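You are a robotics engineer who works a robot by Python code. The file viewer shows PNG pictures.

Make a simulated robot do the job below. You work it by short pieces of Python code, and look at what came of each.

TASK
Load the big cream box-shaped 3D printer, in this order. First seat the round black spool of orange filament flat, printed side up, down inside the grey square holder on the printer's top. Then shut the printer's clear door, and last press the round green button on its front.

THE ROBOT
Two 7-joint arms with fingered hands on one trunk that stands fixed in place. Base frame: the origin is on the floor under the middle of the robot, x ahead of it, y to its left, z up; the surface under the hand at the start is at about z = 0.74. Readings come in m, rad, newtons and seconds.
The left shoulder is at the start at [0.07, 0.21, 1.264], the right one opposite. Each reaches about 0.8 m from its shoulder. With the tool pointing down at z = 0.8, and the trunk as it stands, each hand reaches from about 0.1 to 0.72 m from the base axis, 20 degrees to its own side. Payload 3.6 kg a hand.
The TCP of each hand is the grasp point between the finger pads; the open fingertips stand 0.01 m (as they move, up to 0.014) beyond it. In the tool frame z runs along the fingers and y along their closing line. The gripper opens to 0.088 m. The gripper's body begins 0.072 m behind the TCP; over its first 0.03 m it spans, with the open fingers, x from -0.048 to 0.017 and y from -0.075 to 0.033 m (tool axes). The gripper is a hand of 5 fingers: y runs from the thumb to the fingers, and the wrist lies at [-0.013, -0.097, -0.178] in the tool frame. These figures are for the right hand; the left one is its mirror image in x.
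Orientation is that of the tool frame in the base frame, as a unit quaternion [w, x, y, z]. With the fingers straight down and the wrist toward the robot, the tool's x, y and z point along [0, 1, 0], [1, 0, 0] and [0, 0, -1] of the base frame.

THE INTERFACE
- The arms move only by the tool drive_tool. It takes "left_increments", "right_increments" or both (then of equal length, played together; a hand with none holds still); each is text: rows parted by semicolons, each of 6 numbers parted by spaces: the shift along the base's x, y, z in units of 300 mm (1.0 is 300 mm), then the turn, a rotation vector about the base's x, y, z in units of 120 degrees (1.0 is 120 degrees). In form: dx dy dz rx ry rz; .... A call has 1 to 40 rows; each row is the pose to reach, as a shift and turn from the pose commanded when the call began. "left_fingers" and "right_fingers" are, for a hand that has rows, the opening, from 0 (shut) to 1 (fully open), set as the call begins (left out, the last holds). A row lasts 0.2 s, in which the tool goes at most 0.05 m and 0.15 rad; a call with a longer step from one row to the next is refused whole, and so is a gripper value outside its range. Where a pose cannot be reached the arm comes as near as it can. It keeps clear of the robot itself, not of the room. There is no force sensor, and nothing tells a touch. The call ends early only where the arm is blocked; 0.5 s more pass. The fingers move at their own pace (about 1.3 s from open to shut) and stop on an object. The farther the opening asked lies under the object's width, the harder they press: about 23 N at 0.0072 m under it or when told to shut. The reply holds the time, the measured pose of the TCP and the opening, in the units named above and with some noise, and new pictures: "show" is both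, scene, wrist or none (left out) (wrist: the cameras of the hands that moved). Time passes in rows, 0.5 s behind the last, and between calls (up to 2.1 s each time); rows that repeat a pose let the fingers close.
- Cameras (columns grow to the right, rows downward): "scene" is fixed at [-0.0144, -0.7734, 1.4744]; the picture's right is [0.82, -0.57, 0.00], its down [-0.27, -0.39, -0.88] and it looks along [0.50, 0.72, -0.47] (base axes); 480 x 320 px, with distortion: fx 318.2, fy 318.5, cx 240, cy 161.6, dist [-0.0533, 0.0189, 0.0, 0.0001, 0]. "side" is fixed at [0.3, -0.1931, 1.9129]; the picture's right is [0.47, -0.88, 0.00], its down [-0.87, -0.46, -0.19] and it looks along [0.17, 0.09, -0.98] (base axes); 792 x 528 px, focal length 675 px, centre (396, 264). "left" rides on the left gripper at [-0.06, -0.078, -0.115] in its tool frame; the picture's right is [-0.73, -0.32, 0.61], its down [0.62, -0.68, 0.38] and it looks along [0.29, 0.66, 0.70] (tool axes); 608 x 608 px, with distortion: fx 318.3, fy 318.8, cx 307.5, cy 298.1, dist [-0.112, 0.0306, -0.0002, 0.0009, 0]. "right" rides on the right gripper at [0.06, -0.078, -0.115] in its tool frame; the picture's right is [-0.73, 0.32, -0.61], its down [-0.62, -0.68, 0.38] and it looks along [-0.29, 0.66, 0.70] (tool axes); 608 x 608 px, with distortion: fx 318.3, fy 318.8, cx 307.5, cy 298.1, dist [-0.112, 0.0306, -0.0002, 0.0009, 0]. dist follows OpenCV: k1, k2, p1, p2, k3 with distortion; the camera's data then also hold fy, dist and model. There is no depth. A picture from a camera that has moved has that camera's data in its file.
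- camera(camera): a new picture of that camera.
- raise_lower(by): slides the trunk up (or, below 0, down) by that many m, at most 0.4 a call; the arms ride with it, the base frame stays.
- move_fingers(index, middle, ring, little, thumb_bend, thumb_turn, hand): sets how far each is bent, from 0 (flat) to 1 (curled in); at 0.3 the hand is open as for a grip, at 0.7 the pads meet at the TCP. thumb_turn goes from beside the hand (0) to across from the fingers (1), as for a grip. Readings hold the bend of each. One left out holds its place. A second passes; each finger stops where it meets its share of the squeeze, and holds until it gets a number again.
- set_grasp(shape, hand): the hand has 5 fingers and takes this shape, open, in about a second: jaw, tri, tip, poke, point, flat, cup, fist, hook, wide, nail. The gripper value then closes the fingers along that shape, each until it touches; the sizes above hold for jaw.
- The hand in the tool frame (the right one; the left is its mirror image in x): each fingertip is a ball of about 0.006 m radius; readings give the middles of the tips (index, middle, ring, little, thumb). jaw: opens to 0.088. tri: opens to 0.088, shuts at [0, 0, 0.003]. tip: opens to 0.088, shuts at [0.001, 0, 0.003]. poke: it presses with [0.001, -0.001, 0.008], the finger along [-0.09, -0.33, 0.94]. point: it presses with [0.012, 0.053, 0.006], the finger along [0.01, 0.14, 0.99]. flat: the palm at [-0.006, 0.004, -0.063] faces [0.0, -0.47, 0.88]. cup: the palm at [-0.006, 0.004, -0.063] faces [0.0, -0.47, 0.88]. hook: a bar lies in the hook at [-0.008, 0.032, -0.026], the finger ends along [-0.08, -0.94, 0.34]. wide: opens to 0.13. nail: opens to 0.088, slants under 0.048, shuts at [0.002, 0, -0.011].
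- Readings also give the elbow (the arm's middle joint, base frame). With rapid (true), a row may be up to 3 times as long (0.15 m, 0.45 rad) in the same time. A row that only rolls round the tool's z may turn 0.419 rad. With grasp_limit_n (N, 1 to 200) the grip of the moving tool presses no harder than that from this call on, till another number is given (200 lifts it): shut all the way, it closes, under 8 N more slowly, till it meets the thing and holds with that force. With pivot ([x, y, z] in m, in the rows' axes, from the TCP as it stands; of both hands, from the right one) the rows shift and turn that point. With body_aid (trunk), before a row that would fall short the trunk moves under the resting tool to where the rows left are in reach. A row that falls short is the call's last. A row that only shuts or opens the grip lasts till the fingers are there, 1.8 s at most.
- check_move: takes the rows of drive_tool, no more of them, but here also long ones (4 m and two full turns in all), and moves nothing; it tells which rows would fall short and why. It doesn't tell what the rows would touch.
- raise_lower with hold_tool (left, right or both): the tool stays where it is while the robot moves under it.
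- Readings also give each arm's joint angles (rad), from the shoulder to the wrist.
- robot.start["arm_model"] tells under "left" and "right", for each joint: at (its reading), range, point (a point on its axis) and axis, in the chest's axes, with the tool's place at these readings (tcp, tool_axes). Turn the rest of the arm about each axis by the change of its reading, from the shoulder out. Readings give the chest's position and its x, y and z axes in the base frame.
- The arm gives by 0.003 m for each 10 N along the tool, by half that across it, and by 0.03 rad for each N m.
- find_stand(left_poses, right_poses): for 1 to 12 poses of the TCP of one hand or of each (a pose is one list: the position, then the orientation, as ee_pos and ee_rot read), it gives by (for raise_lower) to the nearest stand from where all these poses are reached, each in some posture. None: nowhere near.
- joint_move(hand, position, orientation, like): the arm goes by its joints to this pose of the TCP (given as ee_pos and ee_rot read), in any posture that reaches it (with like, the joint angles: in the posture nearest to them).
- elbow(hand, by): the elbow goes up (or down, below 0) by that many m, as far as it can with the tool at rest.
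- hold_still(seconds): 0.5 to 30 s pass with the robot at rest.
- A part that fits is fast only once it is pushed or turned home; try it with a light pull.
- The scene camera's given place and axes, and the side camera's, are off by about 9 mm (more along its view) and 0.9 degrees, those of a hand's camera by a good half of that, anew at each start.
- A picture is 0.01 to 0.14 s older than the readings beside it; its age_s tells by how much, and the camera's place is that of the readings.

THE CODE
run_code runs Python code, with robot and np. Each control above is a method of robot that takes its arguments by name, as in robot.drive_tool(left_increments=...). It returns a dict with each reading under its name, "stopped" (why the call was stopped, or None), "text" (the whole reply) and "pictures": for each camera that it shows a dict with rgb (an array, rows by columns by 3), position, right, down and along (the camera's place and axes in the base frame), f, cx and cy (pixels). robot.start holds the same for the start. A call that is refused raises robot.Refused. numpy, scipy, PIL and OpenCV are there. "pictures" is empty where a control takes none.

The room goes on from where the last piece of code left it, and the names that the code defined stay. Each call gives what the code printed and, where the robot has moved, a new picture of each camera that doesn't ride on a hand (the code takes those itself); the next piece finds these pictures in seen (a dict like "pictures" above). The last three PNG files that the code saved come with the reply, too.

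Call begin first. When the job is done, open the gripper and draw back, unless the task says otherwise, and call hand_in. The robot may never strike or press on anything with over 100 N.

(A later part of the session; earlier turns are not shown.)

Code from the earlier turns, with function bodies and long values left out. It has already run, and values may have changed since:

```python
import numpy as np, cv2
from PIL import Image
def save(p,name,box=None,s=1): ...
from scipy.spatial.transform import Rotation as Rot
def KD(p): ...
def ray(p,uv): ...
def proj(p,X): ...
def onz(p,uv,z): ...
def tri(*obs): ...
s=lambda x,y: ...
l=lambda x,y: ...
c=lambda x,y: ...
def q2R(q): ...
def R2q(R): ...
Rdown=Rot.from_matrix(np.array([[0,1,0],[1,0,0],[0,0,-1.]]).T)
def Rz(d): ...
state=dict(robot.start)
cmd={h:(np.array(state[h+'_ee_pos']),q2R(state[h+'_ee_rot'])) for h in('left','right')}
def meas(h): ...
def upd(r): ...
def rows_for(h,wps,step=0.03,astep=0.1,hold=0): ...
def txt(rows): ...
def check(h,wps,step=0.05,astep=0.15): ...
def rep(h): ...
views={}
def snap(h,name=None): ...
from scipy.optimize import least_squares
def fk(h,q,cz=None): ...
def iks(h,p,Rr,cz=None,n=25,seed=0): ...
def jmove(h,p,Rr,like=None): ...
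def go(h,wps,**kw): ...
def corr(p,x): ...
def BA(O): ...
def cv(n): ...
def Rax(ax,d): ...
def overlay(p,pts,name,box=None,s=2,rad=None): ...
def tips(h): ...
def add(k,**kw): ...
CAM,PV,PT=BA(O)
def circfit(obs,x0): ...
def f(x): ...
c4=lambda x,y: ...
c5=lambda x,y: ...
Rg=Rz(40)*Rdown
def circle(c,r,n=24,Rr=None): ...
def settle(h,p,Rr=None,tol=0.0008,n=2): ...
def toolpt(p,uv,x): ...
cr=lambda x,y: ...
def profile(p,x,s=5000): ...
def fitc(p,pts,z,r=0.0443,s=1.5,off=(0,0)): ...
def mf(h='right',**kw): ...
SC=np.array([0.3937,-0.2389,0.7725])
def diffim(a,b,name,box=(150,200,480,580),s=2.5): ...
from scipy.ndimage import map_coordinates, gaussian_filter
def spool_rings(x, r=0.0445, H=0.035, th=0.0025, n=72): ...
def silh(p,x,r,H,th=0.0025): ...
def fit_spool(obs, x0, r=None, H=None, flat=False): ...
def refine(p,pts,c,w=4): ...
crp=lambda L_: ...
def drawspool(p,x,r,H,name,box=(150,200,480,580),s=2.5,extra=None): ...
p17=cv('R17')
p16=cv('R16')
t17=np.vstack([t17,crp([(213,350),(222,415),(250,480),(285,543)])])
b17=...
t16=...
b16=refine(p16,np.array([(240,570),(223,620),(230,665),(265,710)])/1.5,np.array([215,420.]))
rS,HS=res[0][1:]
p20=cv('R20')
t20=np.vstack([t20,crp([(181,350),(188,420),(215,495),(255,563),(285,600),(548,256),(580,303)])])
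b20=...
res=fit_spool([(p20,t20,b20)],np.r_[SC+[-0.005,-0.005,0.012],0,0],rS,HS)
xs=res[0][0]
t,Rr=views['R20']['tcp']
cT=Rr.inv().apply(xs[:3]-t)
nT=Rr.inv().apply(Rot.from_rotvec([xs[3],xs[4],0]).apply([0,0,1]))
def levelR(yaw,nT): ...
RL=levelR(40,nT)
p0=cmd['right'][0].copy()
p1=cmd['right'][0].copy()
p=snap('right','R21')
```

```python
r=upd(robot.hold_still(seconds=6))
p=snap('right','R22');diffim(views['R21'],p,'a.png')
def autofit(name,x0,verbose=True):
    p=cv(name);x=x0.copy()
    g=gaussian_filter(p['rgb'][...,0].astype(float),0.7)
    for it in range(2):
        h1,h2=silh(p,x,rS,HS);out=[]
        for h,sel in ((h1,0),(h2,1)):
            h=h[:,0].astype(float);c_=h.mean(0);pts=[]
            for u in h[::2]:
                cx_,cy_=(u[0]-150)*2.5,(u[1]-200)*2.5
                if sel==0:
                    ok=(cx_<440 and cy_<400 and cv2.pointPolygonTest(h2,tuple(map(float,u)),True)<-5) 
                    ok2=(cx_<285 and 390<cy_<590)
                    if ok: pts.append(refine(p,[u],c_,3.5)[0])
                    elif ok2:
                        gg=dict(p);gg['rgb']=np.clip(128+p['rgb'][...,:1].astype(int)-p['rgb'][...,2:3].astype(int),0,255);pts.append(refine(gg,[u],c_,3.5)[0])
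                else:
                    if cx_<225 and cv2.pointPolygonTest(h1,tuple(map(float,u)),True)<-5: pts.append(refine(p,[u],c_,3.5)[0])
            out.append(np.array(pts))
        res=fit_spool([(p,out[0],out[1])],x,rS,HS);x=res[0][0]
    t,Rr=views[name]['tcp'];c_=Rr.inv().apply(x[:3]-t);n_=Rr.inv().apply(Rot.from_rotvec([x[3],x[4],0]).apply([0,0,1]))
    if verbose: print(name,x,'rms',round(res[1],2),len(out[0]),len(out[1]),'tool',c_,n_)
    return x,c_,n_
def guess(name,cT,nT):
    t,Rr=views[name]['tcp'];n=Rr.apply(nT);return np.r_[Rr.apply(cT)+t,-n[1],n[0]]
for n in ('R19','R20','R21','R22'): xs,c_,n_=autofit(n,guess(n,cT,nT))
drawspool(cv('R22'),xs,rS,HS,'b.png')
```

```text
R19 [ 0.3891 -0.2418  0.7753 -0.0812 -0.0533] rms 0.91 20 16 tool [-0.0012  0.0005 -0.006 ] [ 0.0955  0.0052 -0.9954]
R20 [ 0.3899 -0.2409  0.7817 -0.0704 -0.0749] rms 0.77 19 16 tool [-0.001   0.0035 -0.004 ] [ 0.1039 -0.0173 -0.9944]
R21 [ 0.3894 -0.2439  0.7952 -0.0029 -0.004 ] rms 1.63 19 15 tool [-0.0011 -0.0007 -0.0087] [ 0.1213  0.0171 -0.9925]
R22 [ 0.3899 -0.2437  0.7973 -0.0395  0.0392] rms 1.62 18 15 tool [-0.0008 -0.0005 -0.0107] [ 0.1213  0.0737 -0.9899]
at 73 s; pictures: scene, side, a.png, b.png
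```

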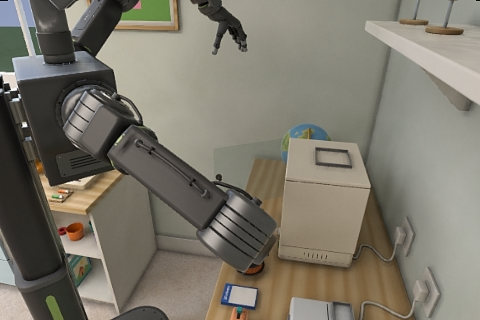

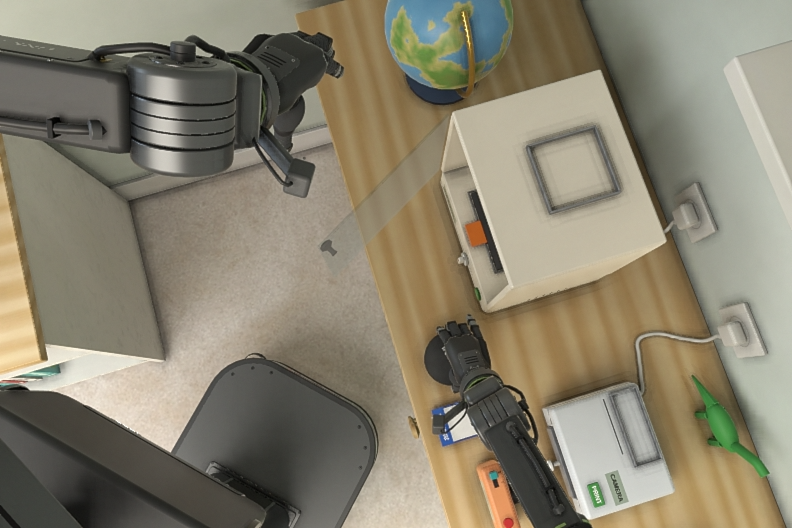

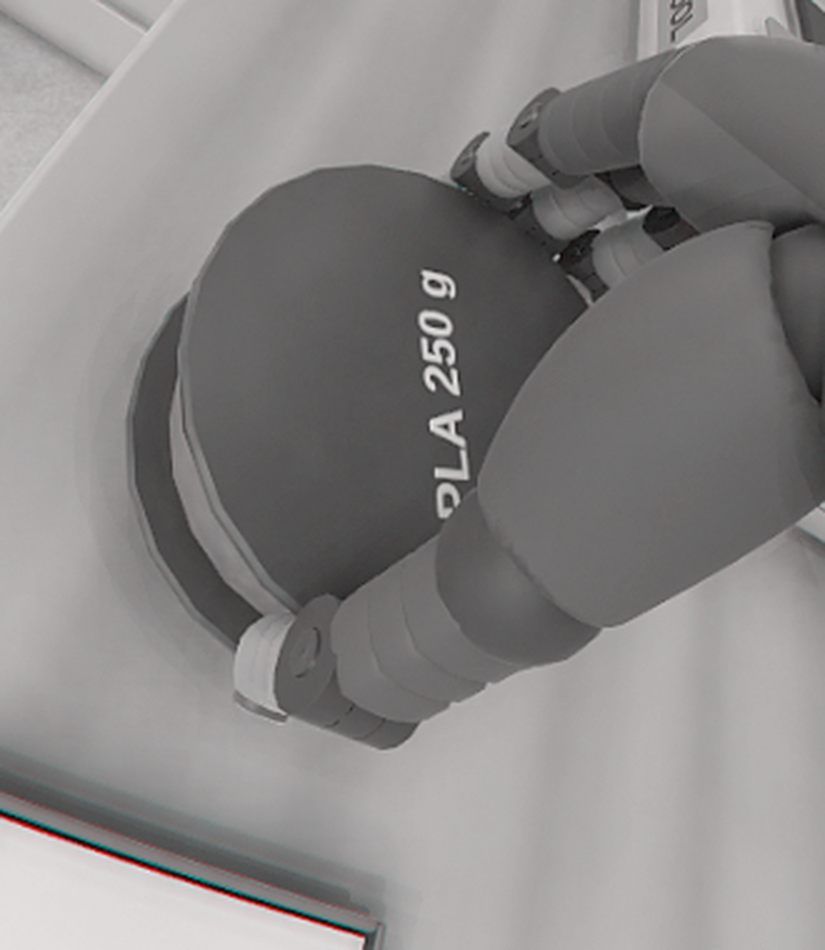

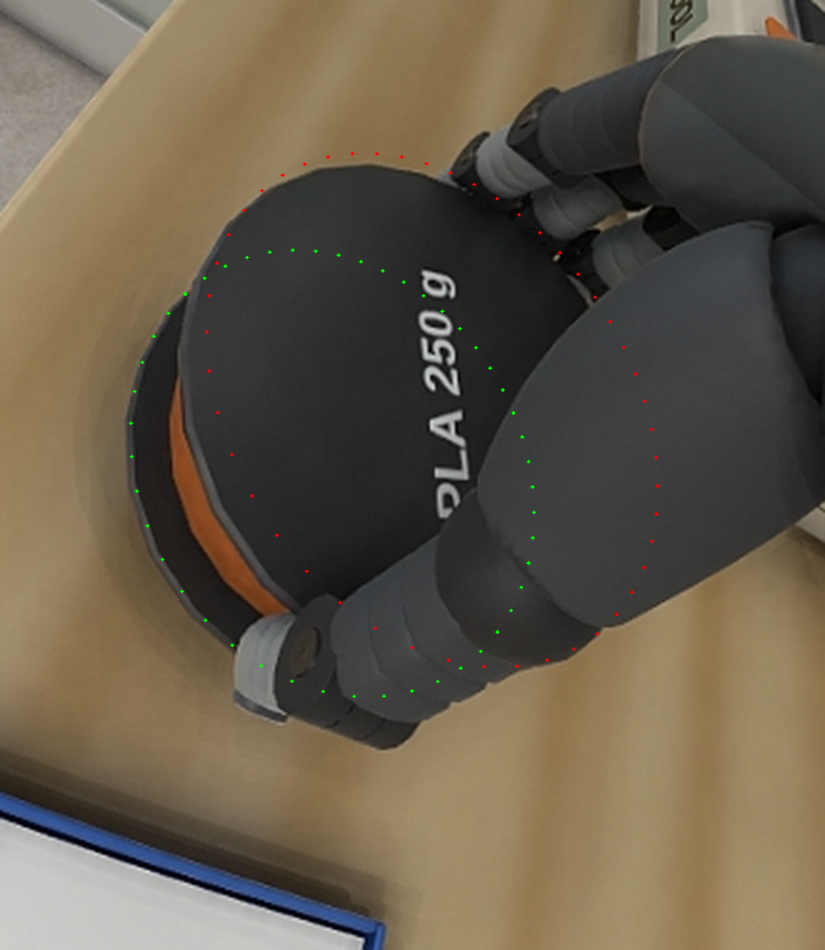

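```python
w1=[((0.385,-0.232,0.83),None),((0.385,-0.232,1.11),levelR(45,nT))]
w2=[((0.50,-0.245,1.115),levelR(30,nT)),((0.668,-0.261,1.11),levelR(0,nT))]
ck=check('right',w1+w2);print(ck)
if 'every row' in ck:
    r=go('right',w1,step=0.015,hold=1)
    print(state['right_bend'],state['right_fingertips'])
    p=snap('right','R23');diffim(views['R22'],p,'a.png')
```

```text
every row is in reach
right fingertips at the last pose, as now bent (base frame): [[0.718, -0.254, 1.112], [0.71, -0.269, 1.108], [0.712, -0.283, 1.109], [0.727, -0.305, 1.132], [0.621, -0.258, 1.109]]
right pos [ 0.3867 -0.231   1.1112] err [0.0017 0.001  0.0012] roterr [-0.03  0.01 -0.11] w 0.0813 elbow [0.1158, -0.5164, 1.2686] chest z 1.2644 q [1.433, 1.522, -1.351, 2.332, 1.712, -0.96, 0.042]
[0.33, 0.36, 0.36, 0.1, 0.38, 0.97] [[0.0062, 0.0496, 0.0027], [-0.0096, 0.0419, 0.0032], [-0.0231, 0.0436, -0.0007], [-0.042, 0.0587, -0.0248], [0.002, -0.0483, 0.0004]]
at 78 s; pictures: scene, side, a.png
```

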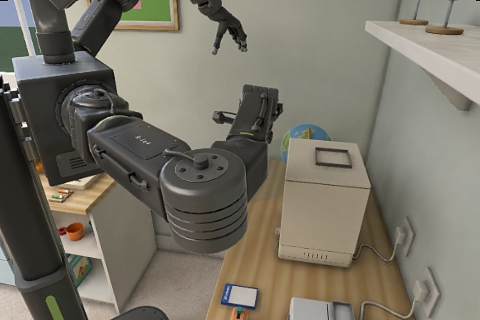

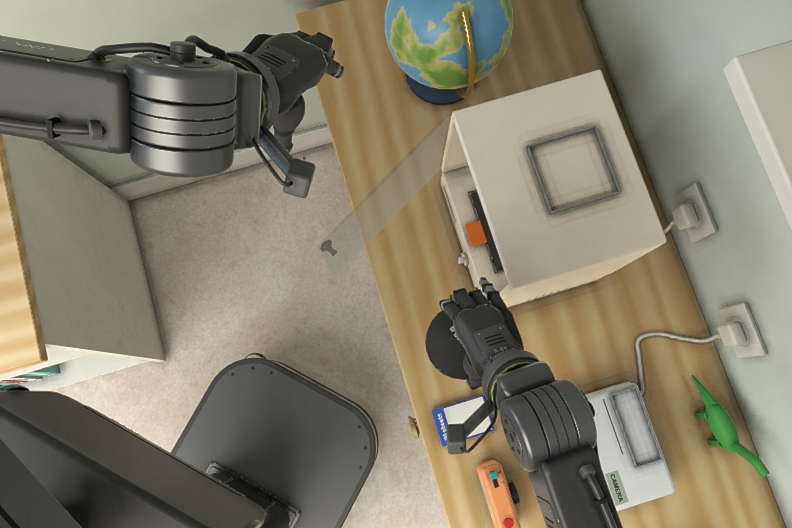

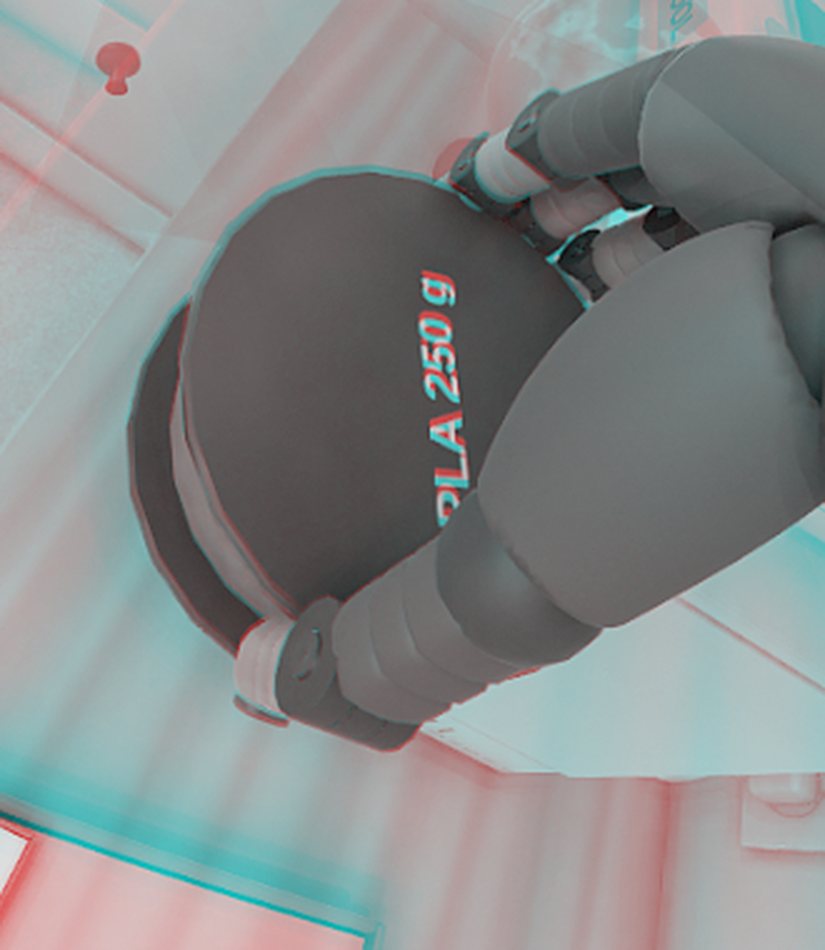

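```python
w2=[((0.50,-0.245,1.108),levelR(30,nT)),((0.668,-0.261,1.098),levelR(0,nT))]
r=go('right',w2,step=0.015,astep=0.06,hold=2)
print(state['right_bend'],state['right_fingertips'])
p=snap('right','R24');diffim(views['R23'],p,'a.png');save(p,'b.png',(150,200,480,580),2.5)
p=snap('left','L1');save(p,'c.png',(420,80,608,300),4)
```

```text
right pos [ 0.6687 -0.261   1.0987] err [0.0007 0.     0.0007] roterr [-0.2   0.22  0.17] w 0.0809 elbow [0.2996, -0.4165, 1.2493] chest z 1.2666 q [1.482, 0.824, -1.405, 1.372, 1.208, -1.033, 0.642]
[0.33, 0.35, 0.36, 0.1, 0.38, 0.97] [[0.0059, 0.0476, 0.0019], [-0.0094, 0.0438, 0.0028], [-0.0231, 0.0436, -0.0007], [-0.042, 0.0587, -0.0248], [0.002, -0.0483, 0.0004]]
at 84 s; pictures: scene, side, a.png, b.png, c.png
```

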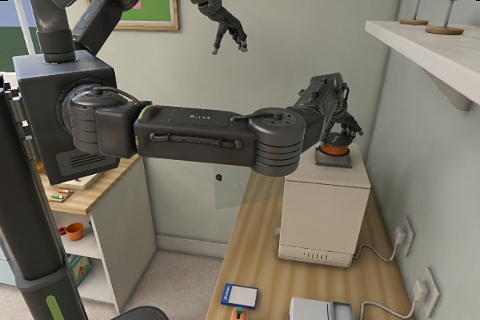

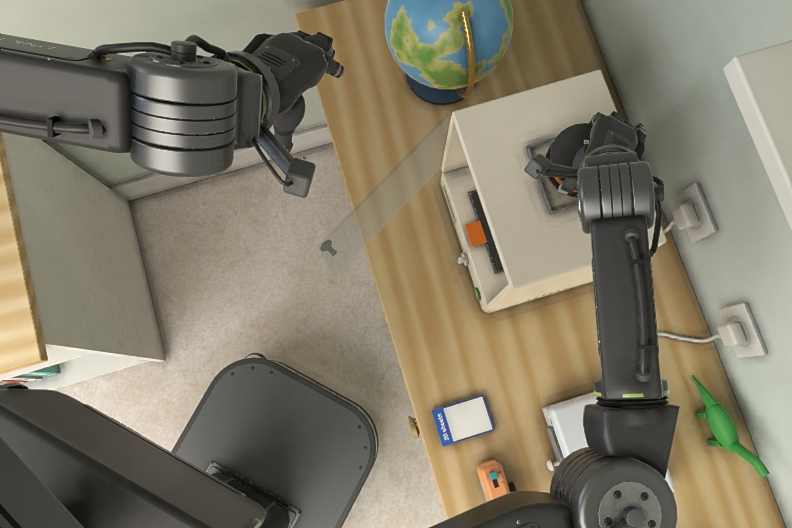

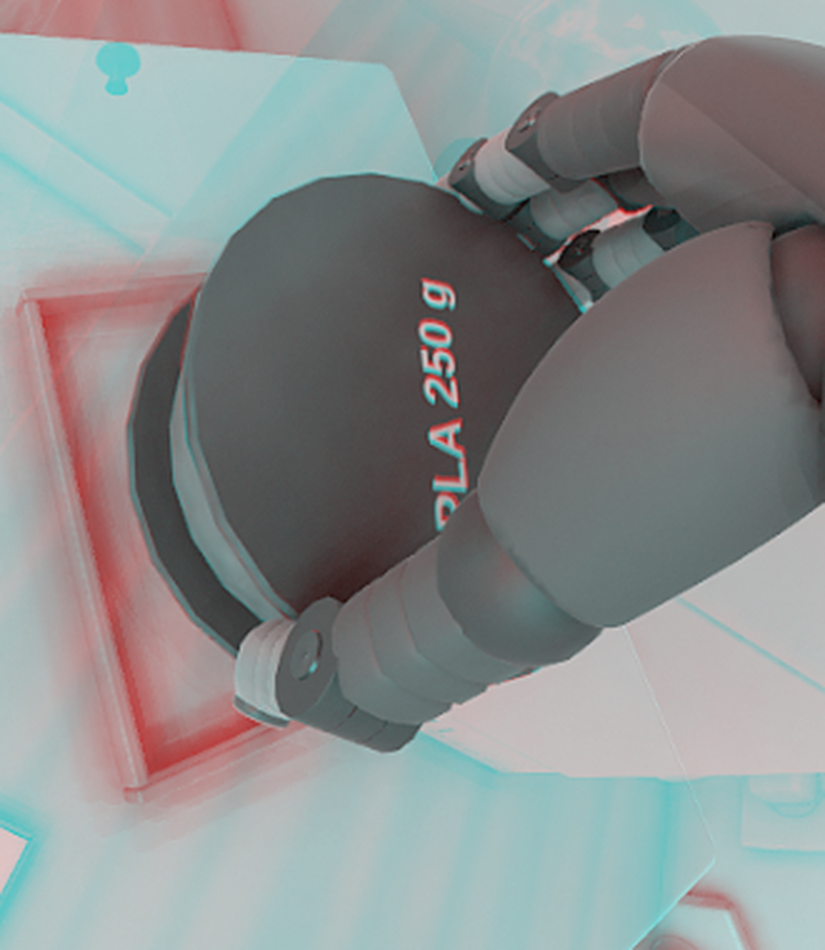

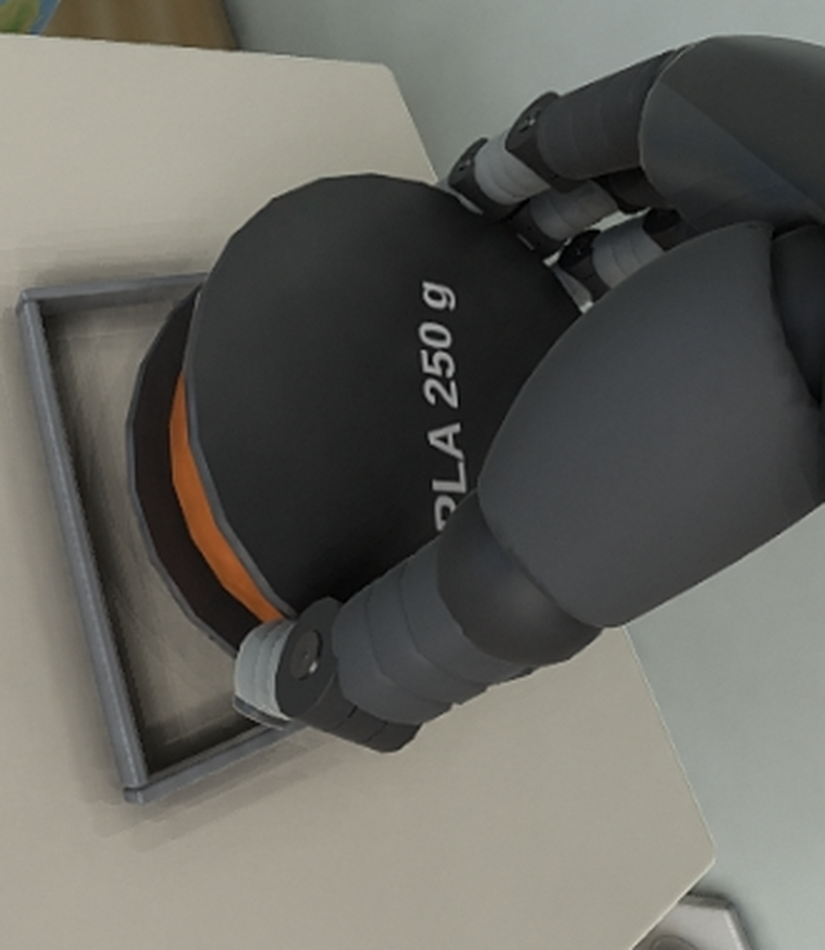

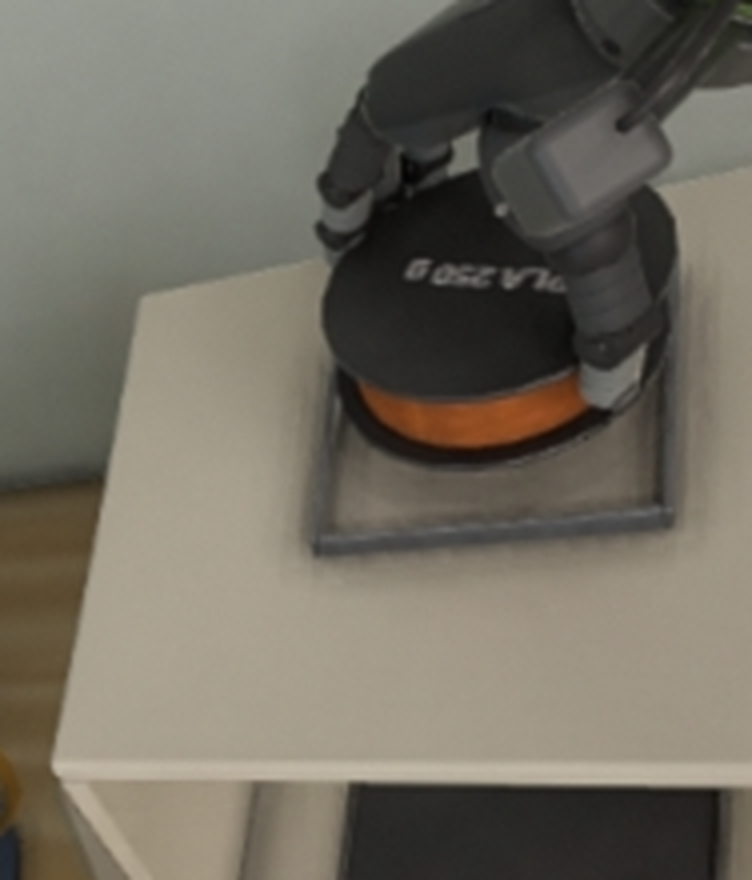

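```python
HC=np.array([0.6709,-0.2613,1.047]);u1=np.array([1,-1,0])/2**.5;u2=np.array([1,1,0])/2**.5  # u1: into the printer, u2: to its left
def sq(h,z=1.047): return np.array([HC+a*h*u1+b*h*u2+[0,0,z-1.047] for a,b in ((-1,1),(1,1),(1,-1),(-1,-1))])
def outline(c,n=8): return np.vstack([c[i]+(c[(i+1)%4]-c[i])*t for i in range(4) for t in np.arange(n)/n])
pR=cv('R24');pL=cv('L1')
crl=lambda L_:np.array([(420+(x+.5)/4-.5,80+(y+.5)/4-.5) for x,y in L_])
print('R inner FL,FR',(proj(pR,sq(0.047))[[0,3]]-[150,200]+.5)*2.5-.5,'tBL,tBR',(proj(pR,[PT['tBL'],PT['tBR']])-[150,200]+.5)*2.5-.5)
print('L outer',(proj(pL,sq(0.0497))-[420,80]+.5)*4-.5,'tFL,tBL',(proj(pL,[PT['tFL'],PT['tBL']])-[420,80]+.5)*4-.5)
tR=np.vstack([refine(pR,crp([(205,272),(230,236),(270,198),(315,179),(370,174),(410,179),(435,186)]),np.array([310,360.]),2),crp([(185,365),(189,430),(213,500),(252,570),(282,610),(553,270),(580,311)])])
bR=refine(pR,crp([(180,303),(155,338),(135,385),(125,435),(132,505),(158,570),(200,627),(225,650)]),np.array([290,375.]),2)
tL=crl([(322,305),(332,345),(362,376),(410,396),(460,402),(520,394),(565,378),(676,235),(668,205),(678,262),(328,278),(430,185),(470,171)])
bL=crl([(340,405),(365,440),(410,463),(460,470),(520,463),(570,445),(605,424)])
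x0=guess('R24',cT,nT)
for obs in ([(pR,tR,bR)],[(pL,tL,bL)],[(pR,tR,bR),(pL,tL,bL)]):
    res=fit_spool(obs,x0,rS,HS);print(res[0][0],res[1],res[2])
xs=res[0][0]
drawspool(pR,xs,rS,HS,'a.png',extra=outline(sq(0.047)));drawspool(pL,xs,rS,HS,'b.png',(480,100,608,240),7,extra=outline(sq(0.047)))
```

```text
R inner FL,FR [[ 40.2172 301.3519]
 [155.7463 781.8609]] tBL,tBR [[390.6858  65.9845]
 [717.8456 856.9816]]
L outer [[309.9796 543.3893]
 [336.2001 313.7804]
 [680.022  250.1458]
 [675.3531 511.251 ]] tFL,tBL [[ 55.6859 765.9214]
 [141.9165 294.7684]]
[ 0.6681 -0.2629  1.1038  0.0017 -0.0097] 0.68073260099901 [0.0002 0.0001 0.0003 0.004  0.0043 0.8    0.8   ]
[ 0.6705 -0.2662  1.1005  0.0385 -0.0446] 0.3051836532992997 [0.0007 0.0006 0.0011 0.0092 0.0099 0.8    0.8   ]
[ 0.6677 -0.263   1.1045  0.0056 -0.0077] 0.7600553820286959 [0.0001 0.0001 0.0002 0.0039 0.0036 0.8    0.8   ]
at 84 s; pictures: a.png, b.png
```

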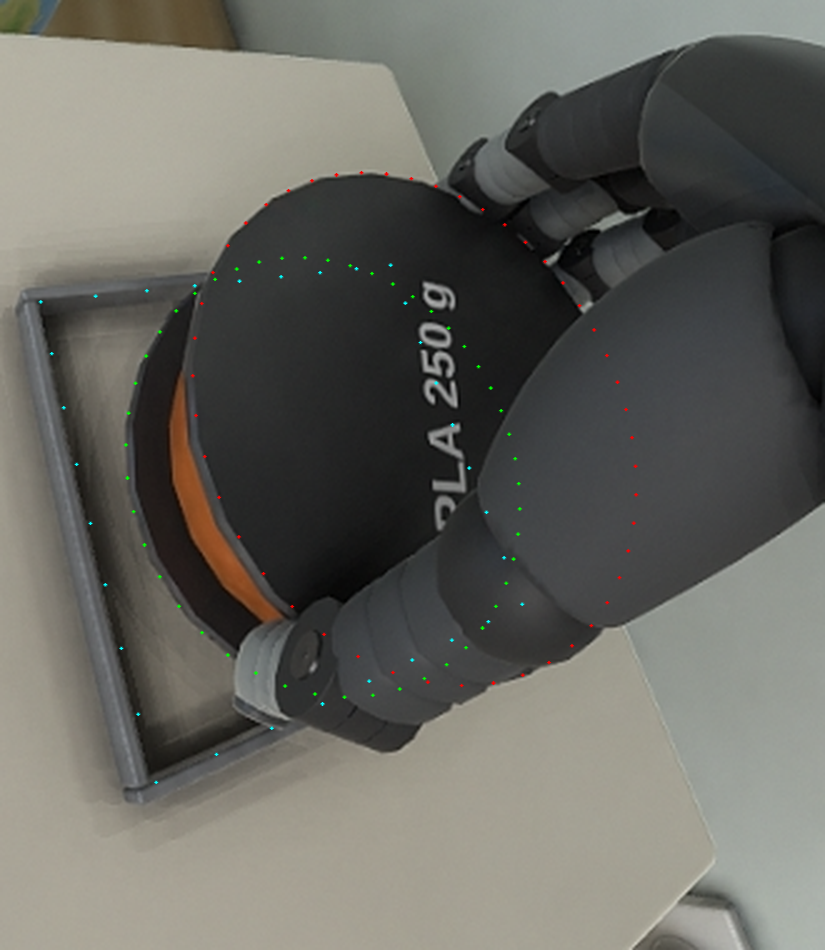

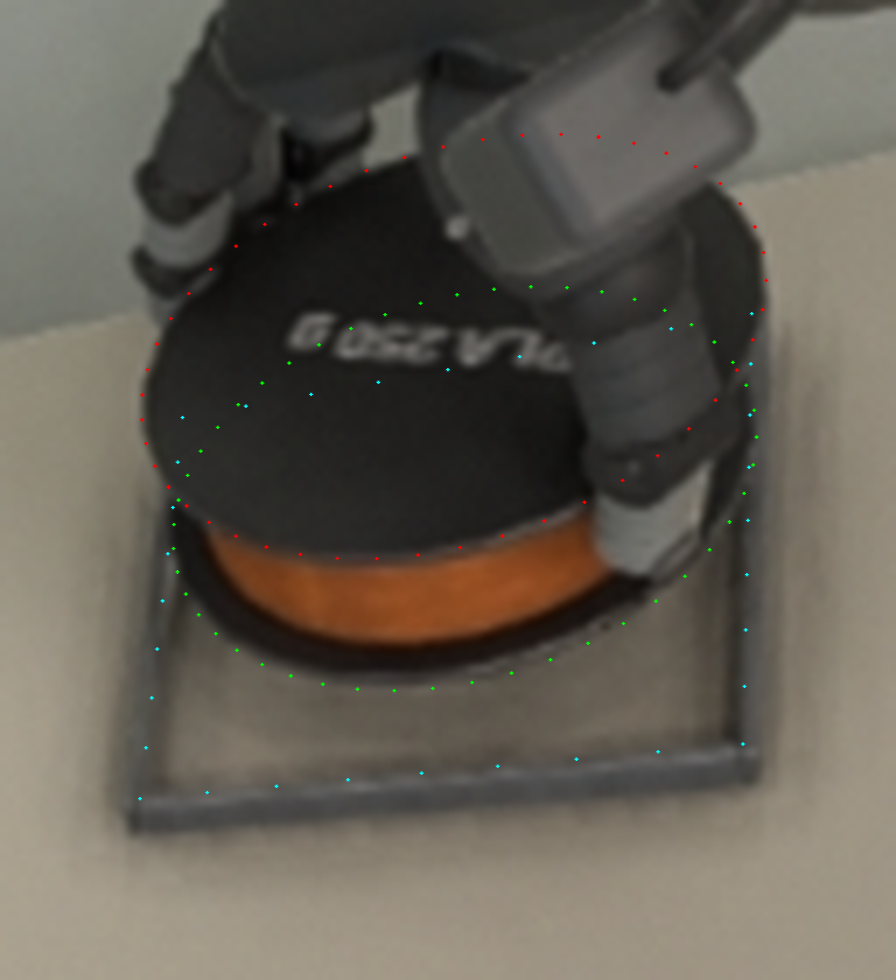

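```python
t24,R24_=views['R24']['tcp'];xs=np.array([0.668,-0.263,1.104,0.003,-0.008])
cT=R24_.inv().apply(xs[:3]-t24);nT=R24_.inv().apply(Rot.from_rotvec([xs[3],xs[4],0]).apply([0,0,1]));print(cT,nT)
tgt=t24+[0.002,0.0026,-0.018]
r=go('right',[(cmd['right'][0]+[0.002,0.0026,-0.018],None)],step=0.005,hold=3)
settle('right',tgt,tol=0.0009,n=1)
p=snap('right','R25');snap('left','L2')
xs=guess('R25',cT,nT);print(xs)
drawspool(cv('R25'),xs,rS,HS,'a.png',(130,220,420,560),3,extra=outline(sq(0.047)));drawspool(cv('L2'),xs,rS,HS,'b.png',(480,100,608,240),7,extra=outline(sq(0.047)))
```

```text
[-0.0014 -0.0006 -0.0055] [ 0.1128  0.0147 -0.9935]
right pos [ 0.6705 -0.2576  1.0804] err [0.0005 0.0008 0.0004] roterr [-0.12  0.31  0.18] w 0.0809 elbow [0.3024, -0.412, 1.246] chest z 1.2666 q [1.45, 0.813, -1.41, 1.361, 1.185, -1.002, 0.653]
[ 0.6698 -0.2596  1.0857  0.0044 -0.0066]
at 85 s; pictures: scene, side, a.png, b.png
```

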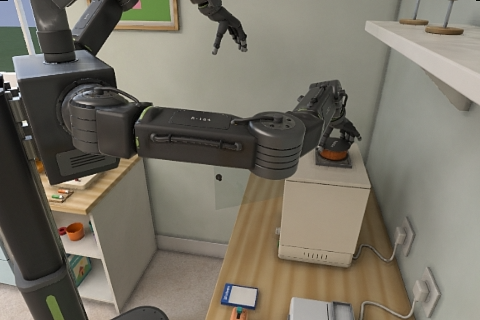

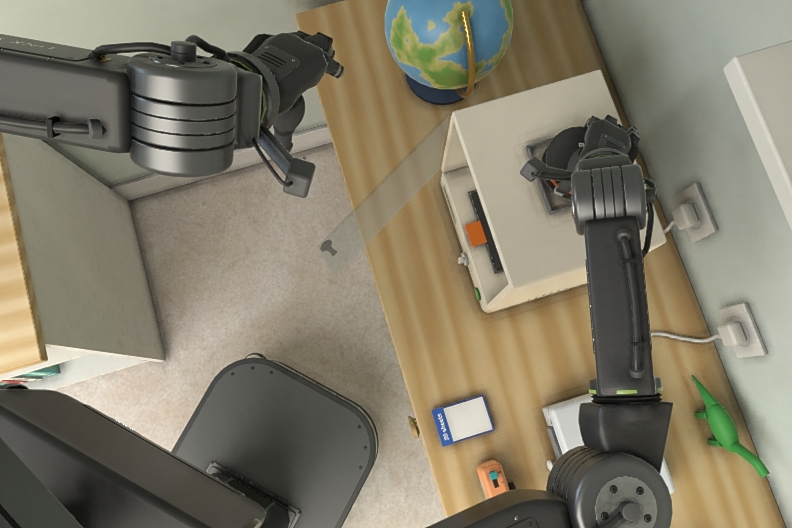

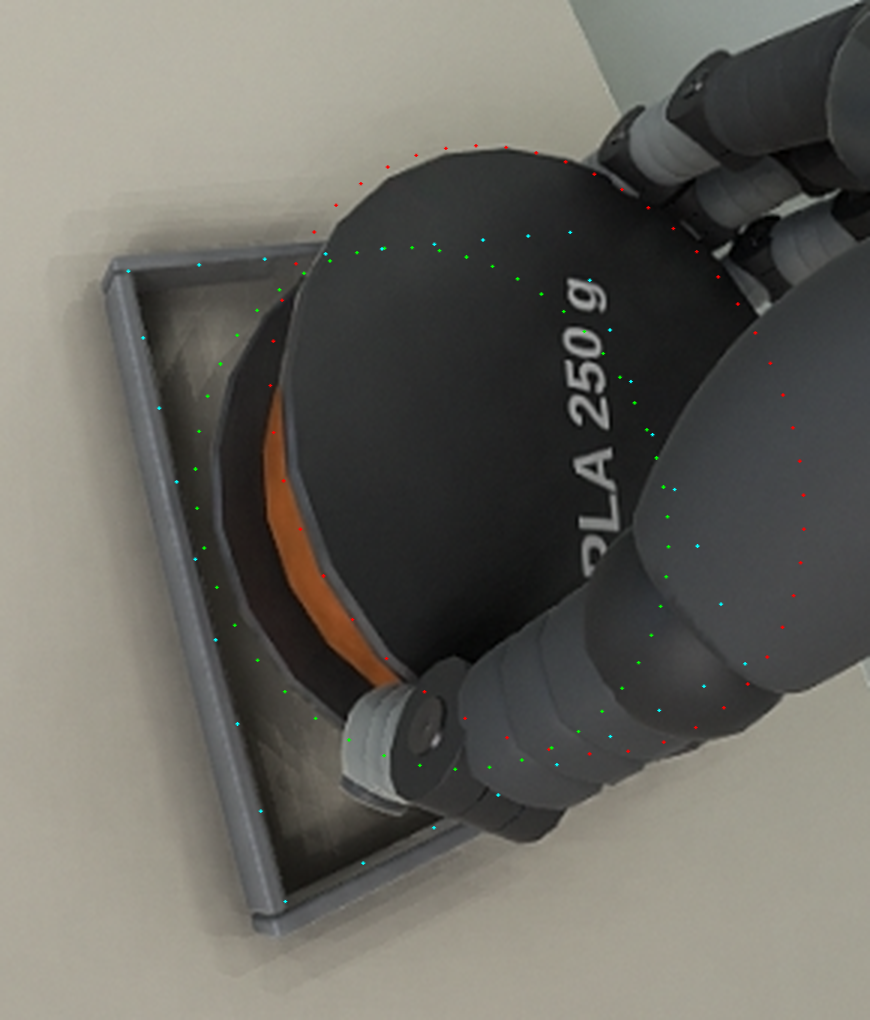

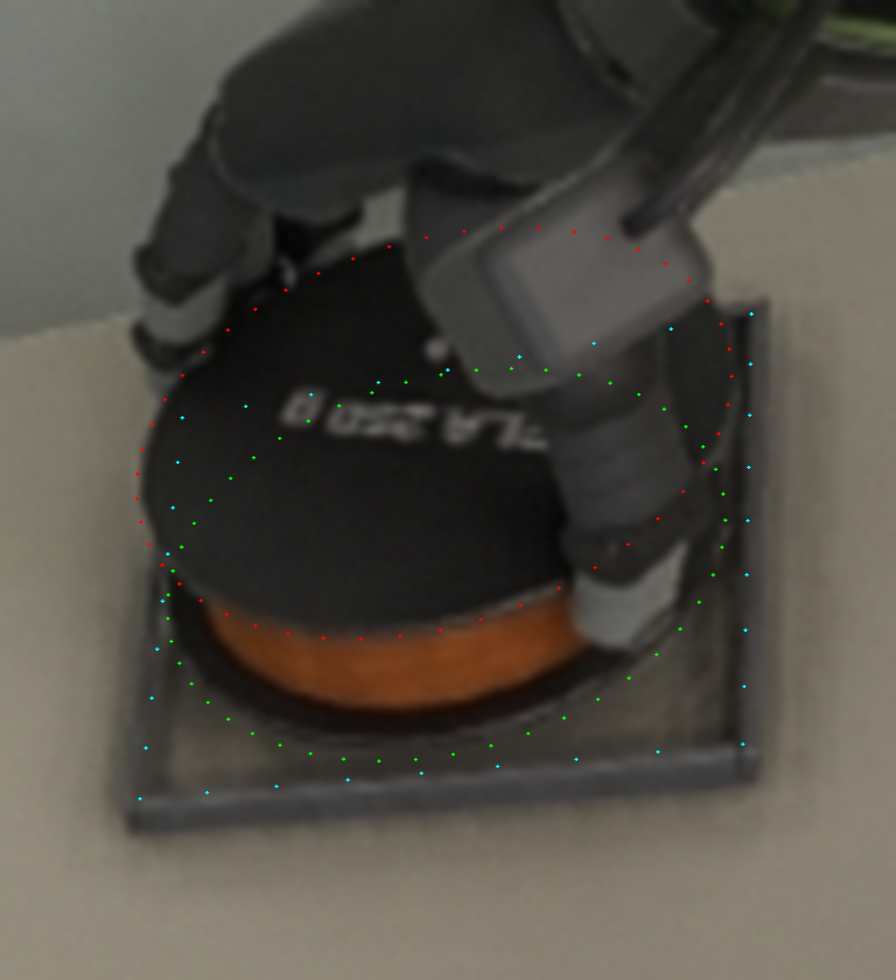

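```python
pR=cv('R25');pL=cv('L2')
cr3=lambda L_:np.array([(130+(x+.5)/3-.5,220+(y+.5)/3-.5) for x,y in L_])
cr7=lambda L_:np.array([(480+(x+.5)/7-.5,100+(y+.5)/7-.5) for x,y in L_])
tR=np.vstack([refine(pR,cr3([(335,228),(360,200),(390,176),(440,155),(500,148),(550,155),(580,165)]),np.array([315,360.]),2),cr3([(298,285),(281,375),(285,465),(312,545),(355,625),(395,678),(725,262),(757,312)])])
bR=refine(pR,cr3([(275,305),(245,345),(222,400),(212,460),(217,530),(243,605),(285,675),(325,715)]),np.array([295,375.]),2)
tL=cr7([(141,470),(150,530),(190,588),(260,622),(360,640),(460,628),(560,595),(734,385),(724,325),(160,405),(360,255),(400,241),(722,445)])
bL=cr7([(170,600),(190,660),(240,708),(310,735),(390,743),(480,731),(560,700),(615,672)])
x0=xs.copy()
for obs in ([(pR,tR,bR)],[(pL,tL,bL)],[(pR,tR,bR),(pL,tL,bL)]):
    res=fit_spool(obs,x0,rS,HS);x=res[0][0];print(x,res[1],'bottom',spool_rings(x)[3].mean(0),spool_rings(x)[3][:,2].min())
xs=res[0][0]
drawspool(pR,xs,rS,HS,'a.png',(130,220,420,560),3,extra=outline(sq(0.047)));drawspool(pL,xs,rS,HS,'b.png',(480,100,608,240),7,extra=outline(sq(0.047)))
drawspool(corr(seen['scene'],CAM['C']),xs,rS,HS,'c.png',(300,120,370,180),12,extra=outline(sq(0.047)))
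print(state['right_bend'],state['right_fingertips'])
```

```text
[ 0.6708 -0.2618  1.0851 -0.0007 -0.0514] 0.731872747894728 bottom [ 0.6726 -0.2618  1.0502] 1.0478931448893871
[ 0.6749 -0.2647  1.0796  0.0056 -0.0389] 0.5316026160596847 bottom [ 0.6762 -0.2645  1.0446] 1.0428637473651396
[ 0.6708 -0.2617  1.0854 -0.0029 -0.0451] 0.7506757684864566 bottom [ 0.6724 -0.2619  1.0504] 1.0483810165744007
[0.33, 0.35, 0.36, 0.1, 0.38, 0.97] [[0.0059, 0.0476, 0.0019], [-0.0094, 0.0438, 0.0028], [-0.0231, 0.0436, -0.0007], [-0.042, 0.0587, -0.0248], [0.002, -0.0483, 0.0004]]
at 85 s; pictures: a.png, b.png, c.png
```

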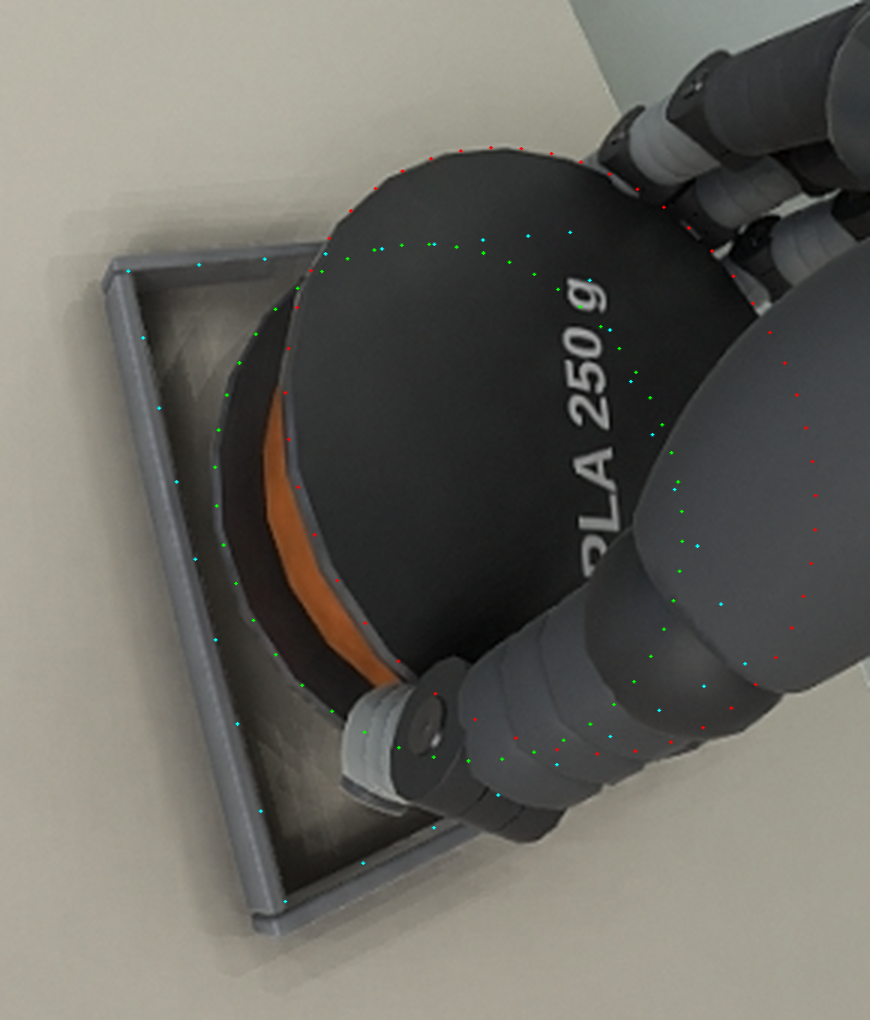

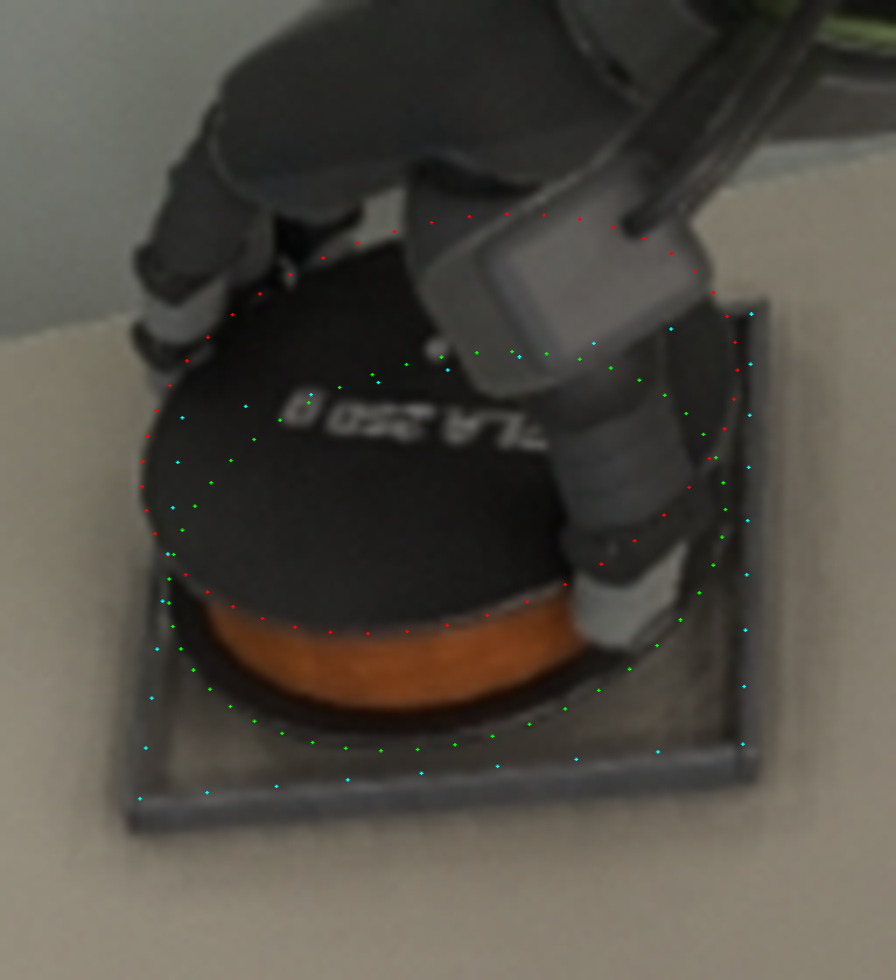

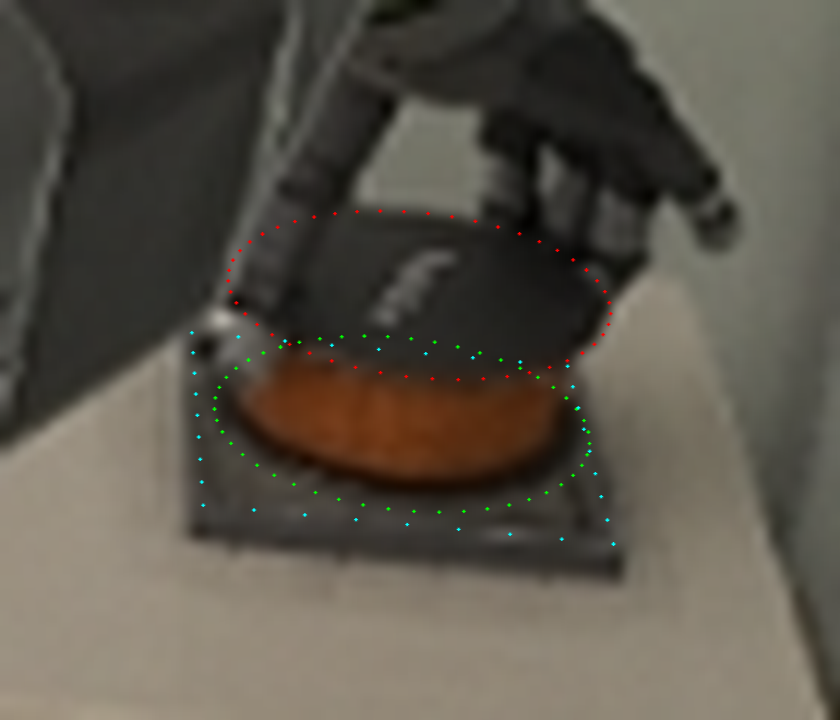

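```python
r=go('right',[(cmd['right'][0]+[-0.002,0.001,0],None)],step=0.002,hold=2)
r=go('right',[(cmd['right'][0]+[0,0,-0.009],None)],step=0.002,hold=3)
p=snap('right','R26');snap('left','L3')
diffim(views['R25'],p,'a.png',(130,220,420,560),3);save(views['L3'],'b.png',(480,100,608,240),7)
print(state['right_bend'],state['right_fingertips'])
```

```text
right pos [ 0.6691 -0.2563  1.0808] err [0.0011 0.0011 0.0008] roterr [-0.12  0.31  0.18] w 0.0809 elbow [0.3024, -0.412, 1.246] chest z 1.2666 q [1.449, 0.819, -1.41, 1.374, 1.18, -1.004, 0.663]
right pos [ 0.6687 -0.2562  1.0739] err [0.0007 0.0012 0.0029] roterr [-0.2   0.4   0.02] w 0.0809 elbow [0.3009, -0.4145, 1.2393] chest z 1.2666 q [1.435, 0.817, -1.41, 1.368, 1.176, -0.993, 0.661]
[0.33, 0.36, 0.36, 0.1, 0.38, 0.97] [[0.0046, 0.0483, 0.0032], [-0.0103, 0.0454, 0.0015], [-0.0221, 0.0446, 0.0], [-0.042, 0.0587, -0.0248], [0.001, -0.0475, 0.0]]
at 88 s; pictures: scene, side, a.png, b.png
```

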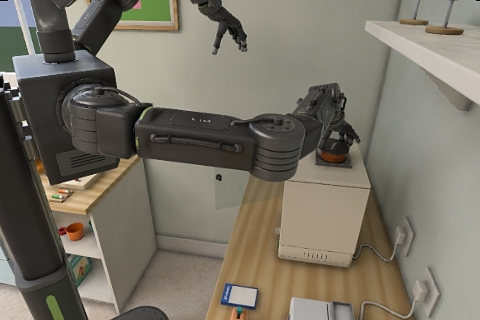

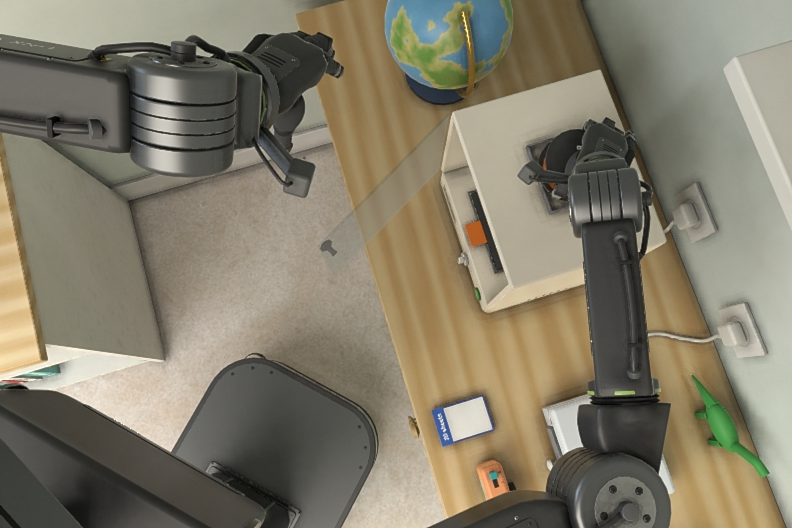

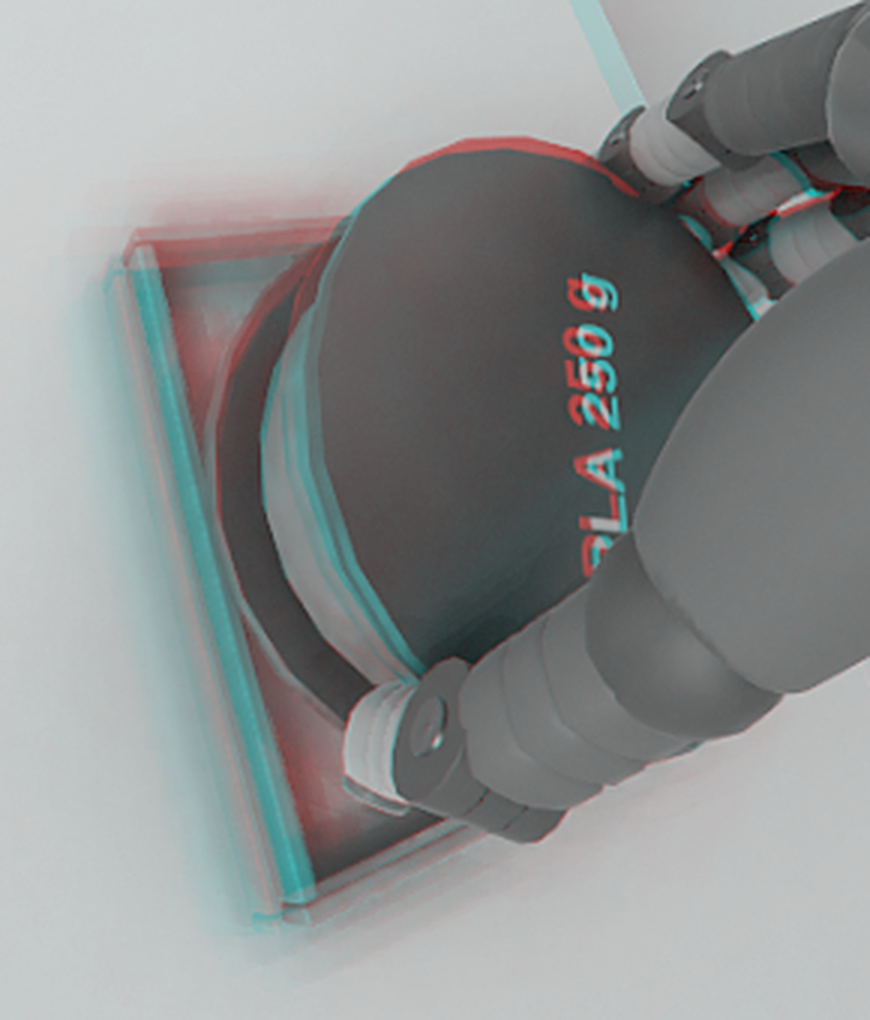

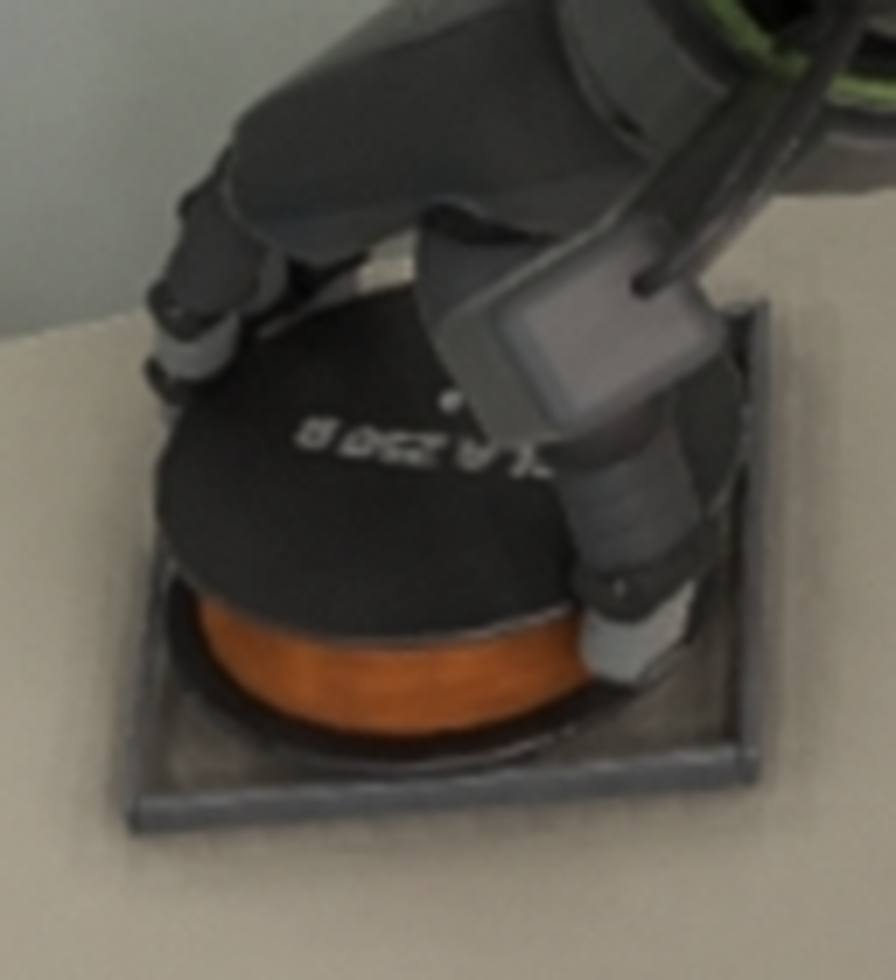

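```python
pR=cv('R26');pL=cv('L3')
tR=np.vstack([refine(pR,cr3([(360,207),(385,180),(415,158),(465,139),(525,137),(570,148),(595,160)]),np.array([320,355.]),2),cr3([(320,280),(305,350),(310,450),(335,535),(380,615),(415,668)])])
bR=refine(pR,cr3([(300,258),(265,290),(235,335),(215,395),(206,460),(213,530),(280,680),(325,720)]),np.array([295,375.]),2)
tL=cr7([(154,490),(165,545),(210,600),(290,636),(390,648),(480,642),(560,621),(743,415),(735,365),(168,435),(340,305),(400,286)])
bL=cr7([(166,620),(180,675),(225,720),(300,756),(390,771),(480,762),(560,738),(620,703)])
for obs in ([(pR,tR,bR)],[(pL,tL,bL)],[(pR,tR,bR),(pL,tL,bL)]):
    res=fit_spool(obs,xs,rS,HS);x=res[0][0];b=spool_rings(x)[3];print(x,res[1],'bottom',b.mean(0),b[:,2].min(),b[:,2].max())
    for nm,d in (('back',u1),('front',-u1),('left',u2),('right',-u2)):
        k=np.argmax((b-HC)@d);print('   ',nm,round((b[k]-HC)@d,4),round(b[k,2],4))
xs=res[0][0]
drawspool(pR,xs,rS,HS,'a.png',(130,220,420,560),3,extra=outline(sq(0.047)));drawspool(pL,xs,rS,HS,'b.png',(480,100,608,240),7,extra=outline(sq(0.047)))
save(seen['scene'],'c.png',(300,120,370,180),12)
```

```text
[ 0.667  -0.2608  1.0813  0.1142  0.0145] 0.9739908263590795 bottom [ 0.6665 -0.2569  1.0465] 1.041412096457136 1.0516307202801396
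    back 0.0381 1.0425
    front 0.0505 1.0506
    left 0.0444 1.0497
    right 0.0443 1.0434
[ 0.6723 -0.2644  1.0746  0.1193 -0.0117] 0.3912990226809439 bottom [ 0.6727 -0.2602  1.0398] 1.0345240403055718 1.0451681582687875
    back 0.0448 1.0365
    front 0.0439 1.0432
    left 0.0463 1.044
    right 0.0423 1.0357
[ 0.6672 -0.2609  1.0812  0.1152  0.0133] 0.8601846367082658 bottom [ 0.6667 -0.2568  1.0464] 1.0412854422378752 1.0515836833448187
    back 0.0382 1.0424
    front 0.0504 1.0505
    left 0.0446 1.0496
    right 0.0442 1.0432
at 88 s; pictures: a.png, b.png, c.png
```

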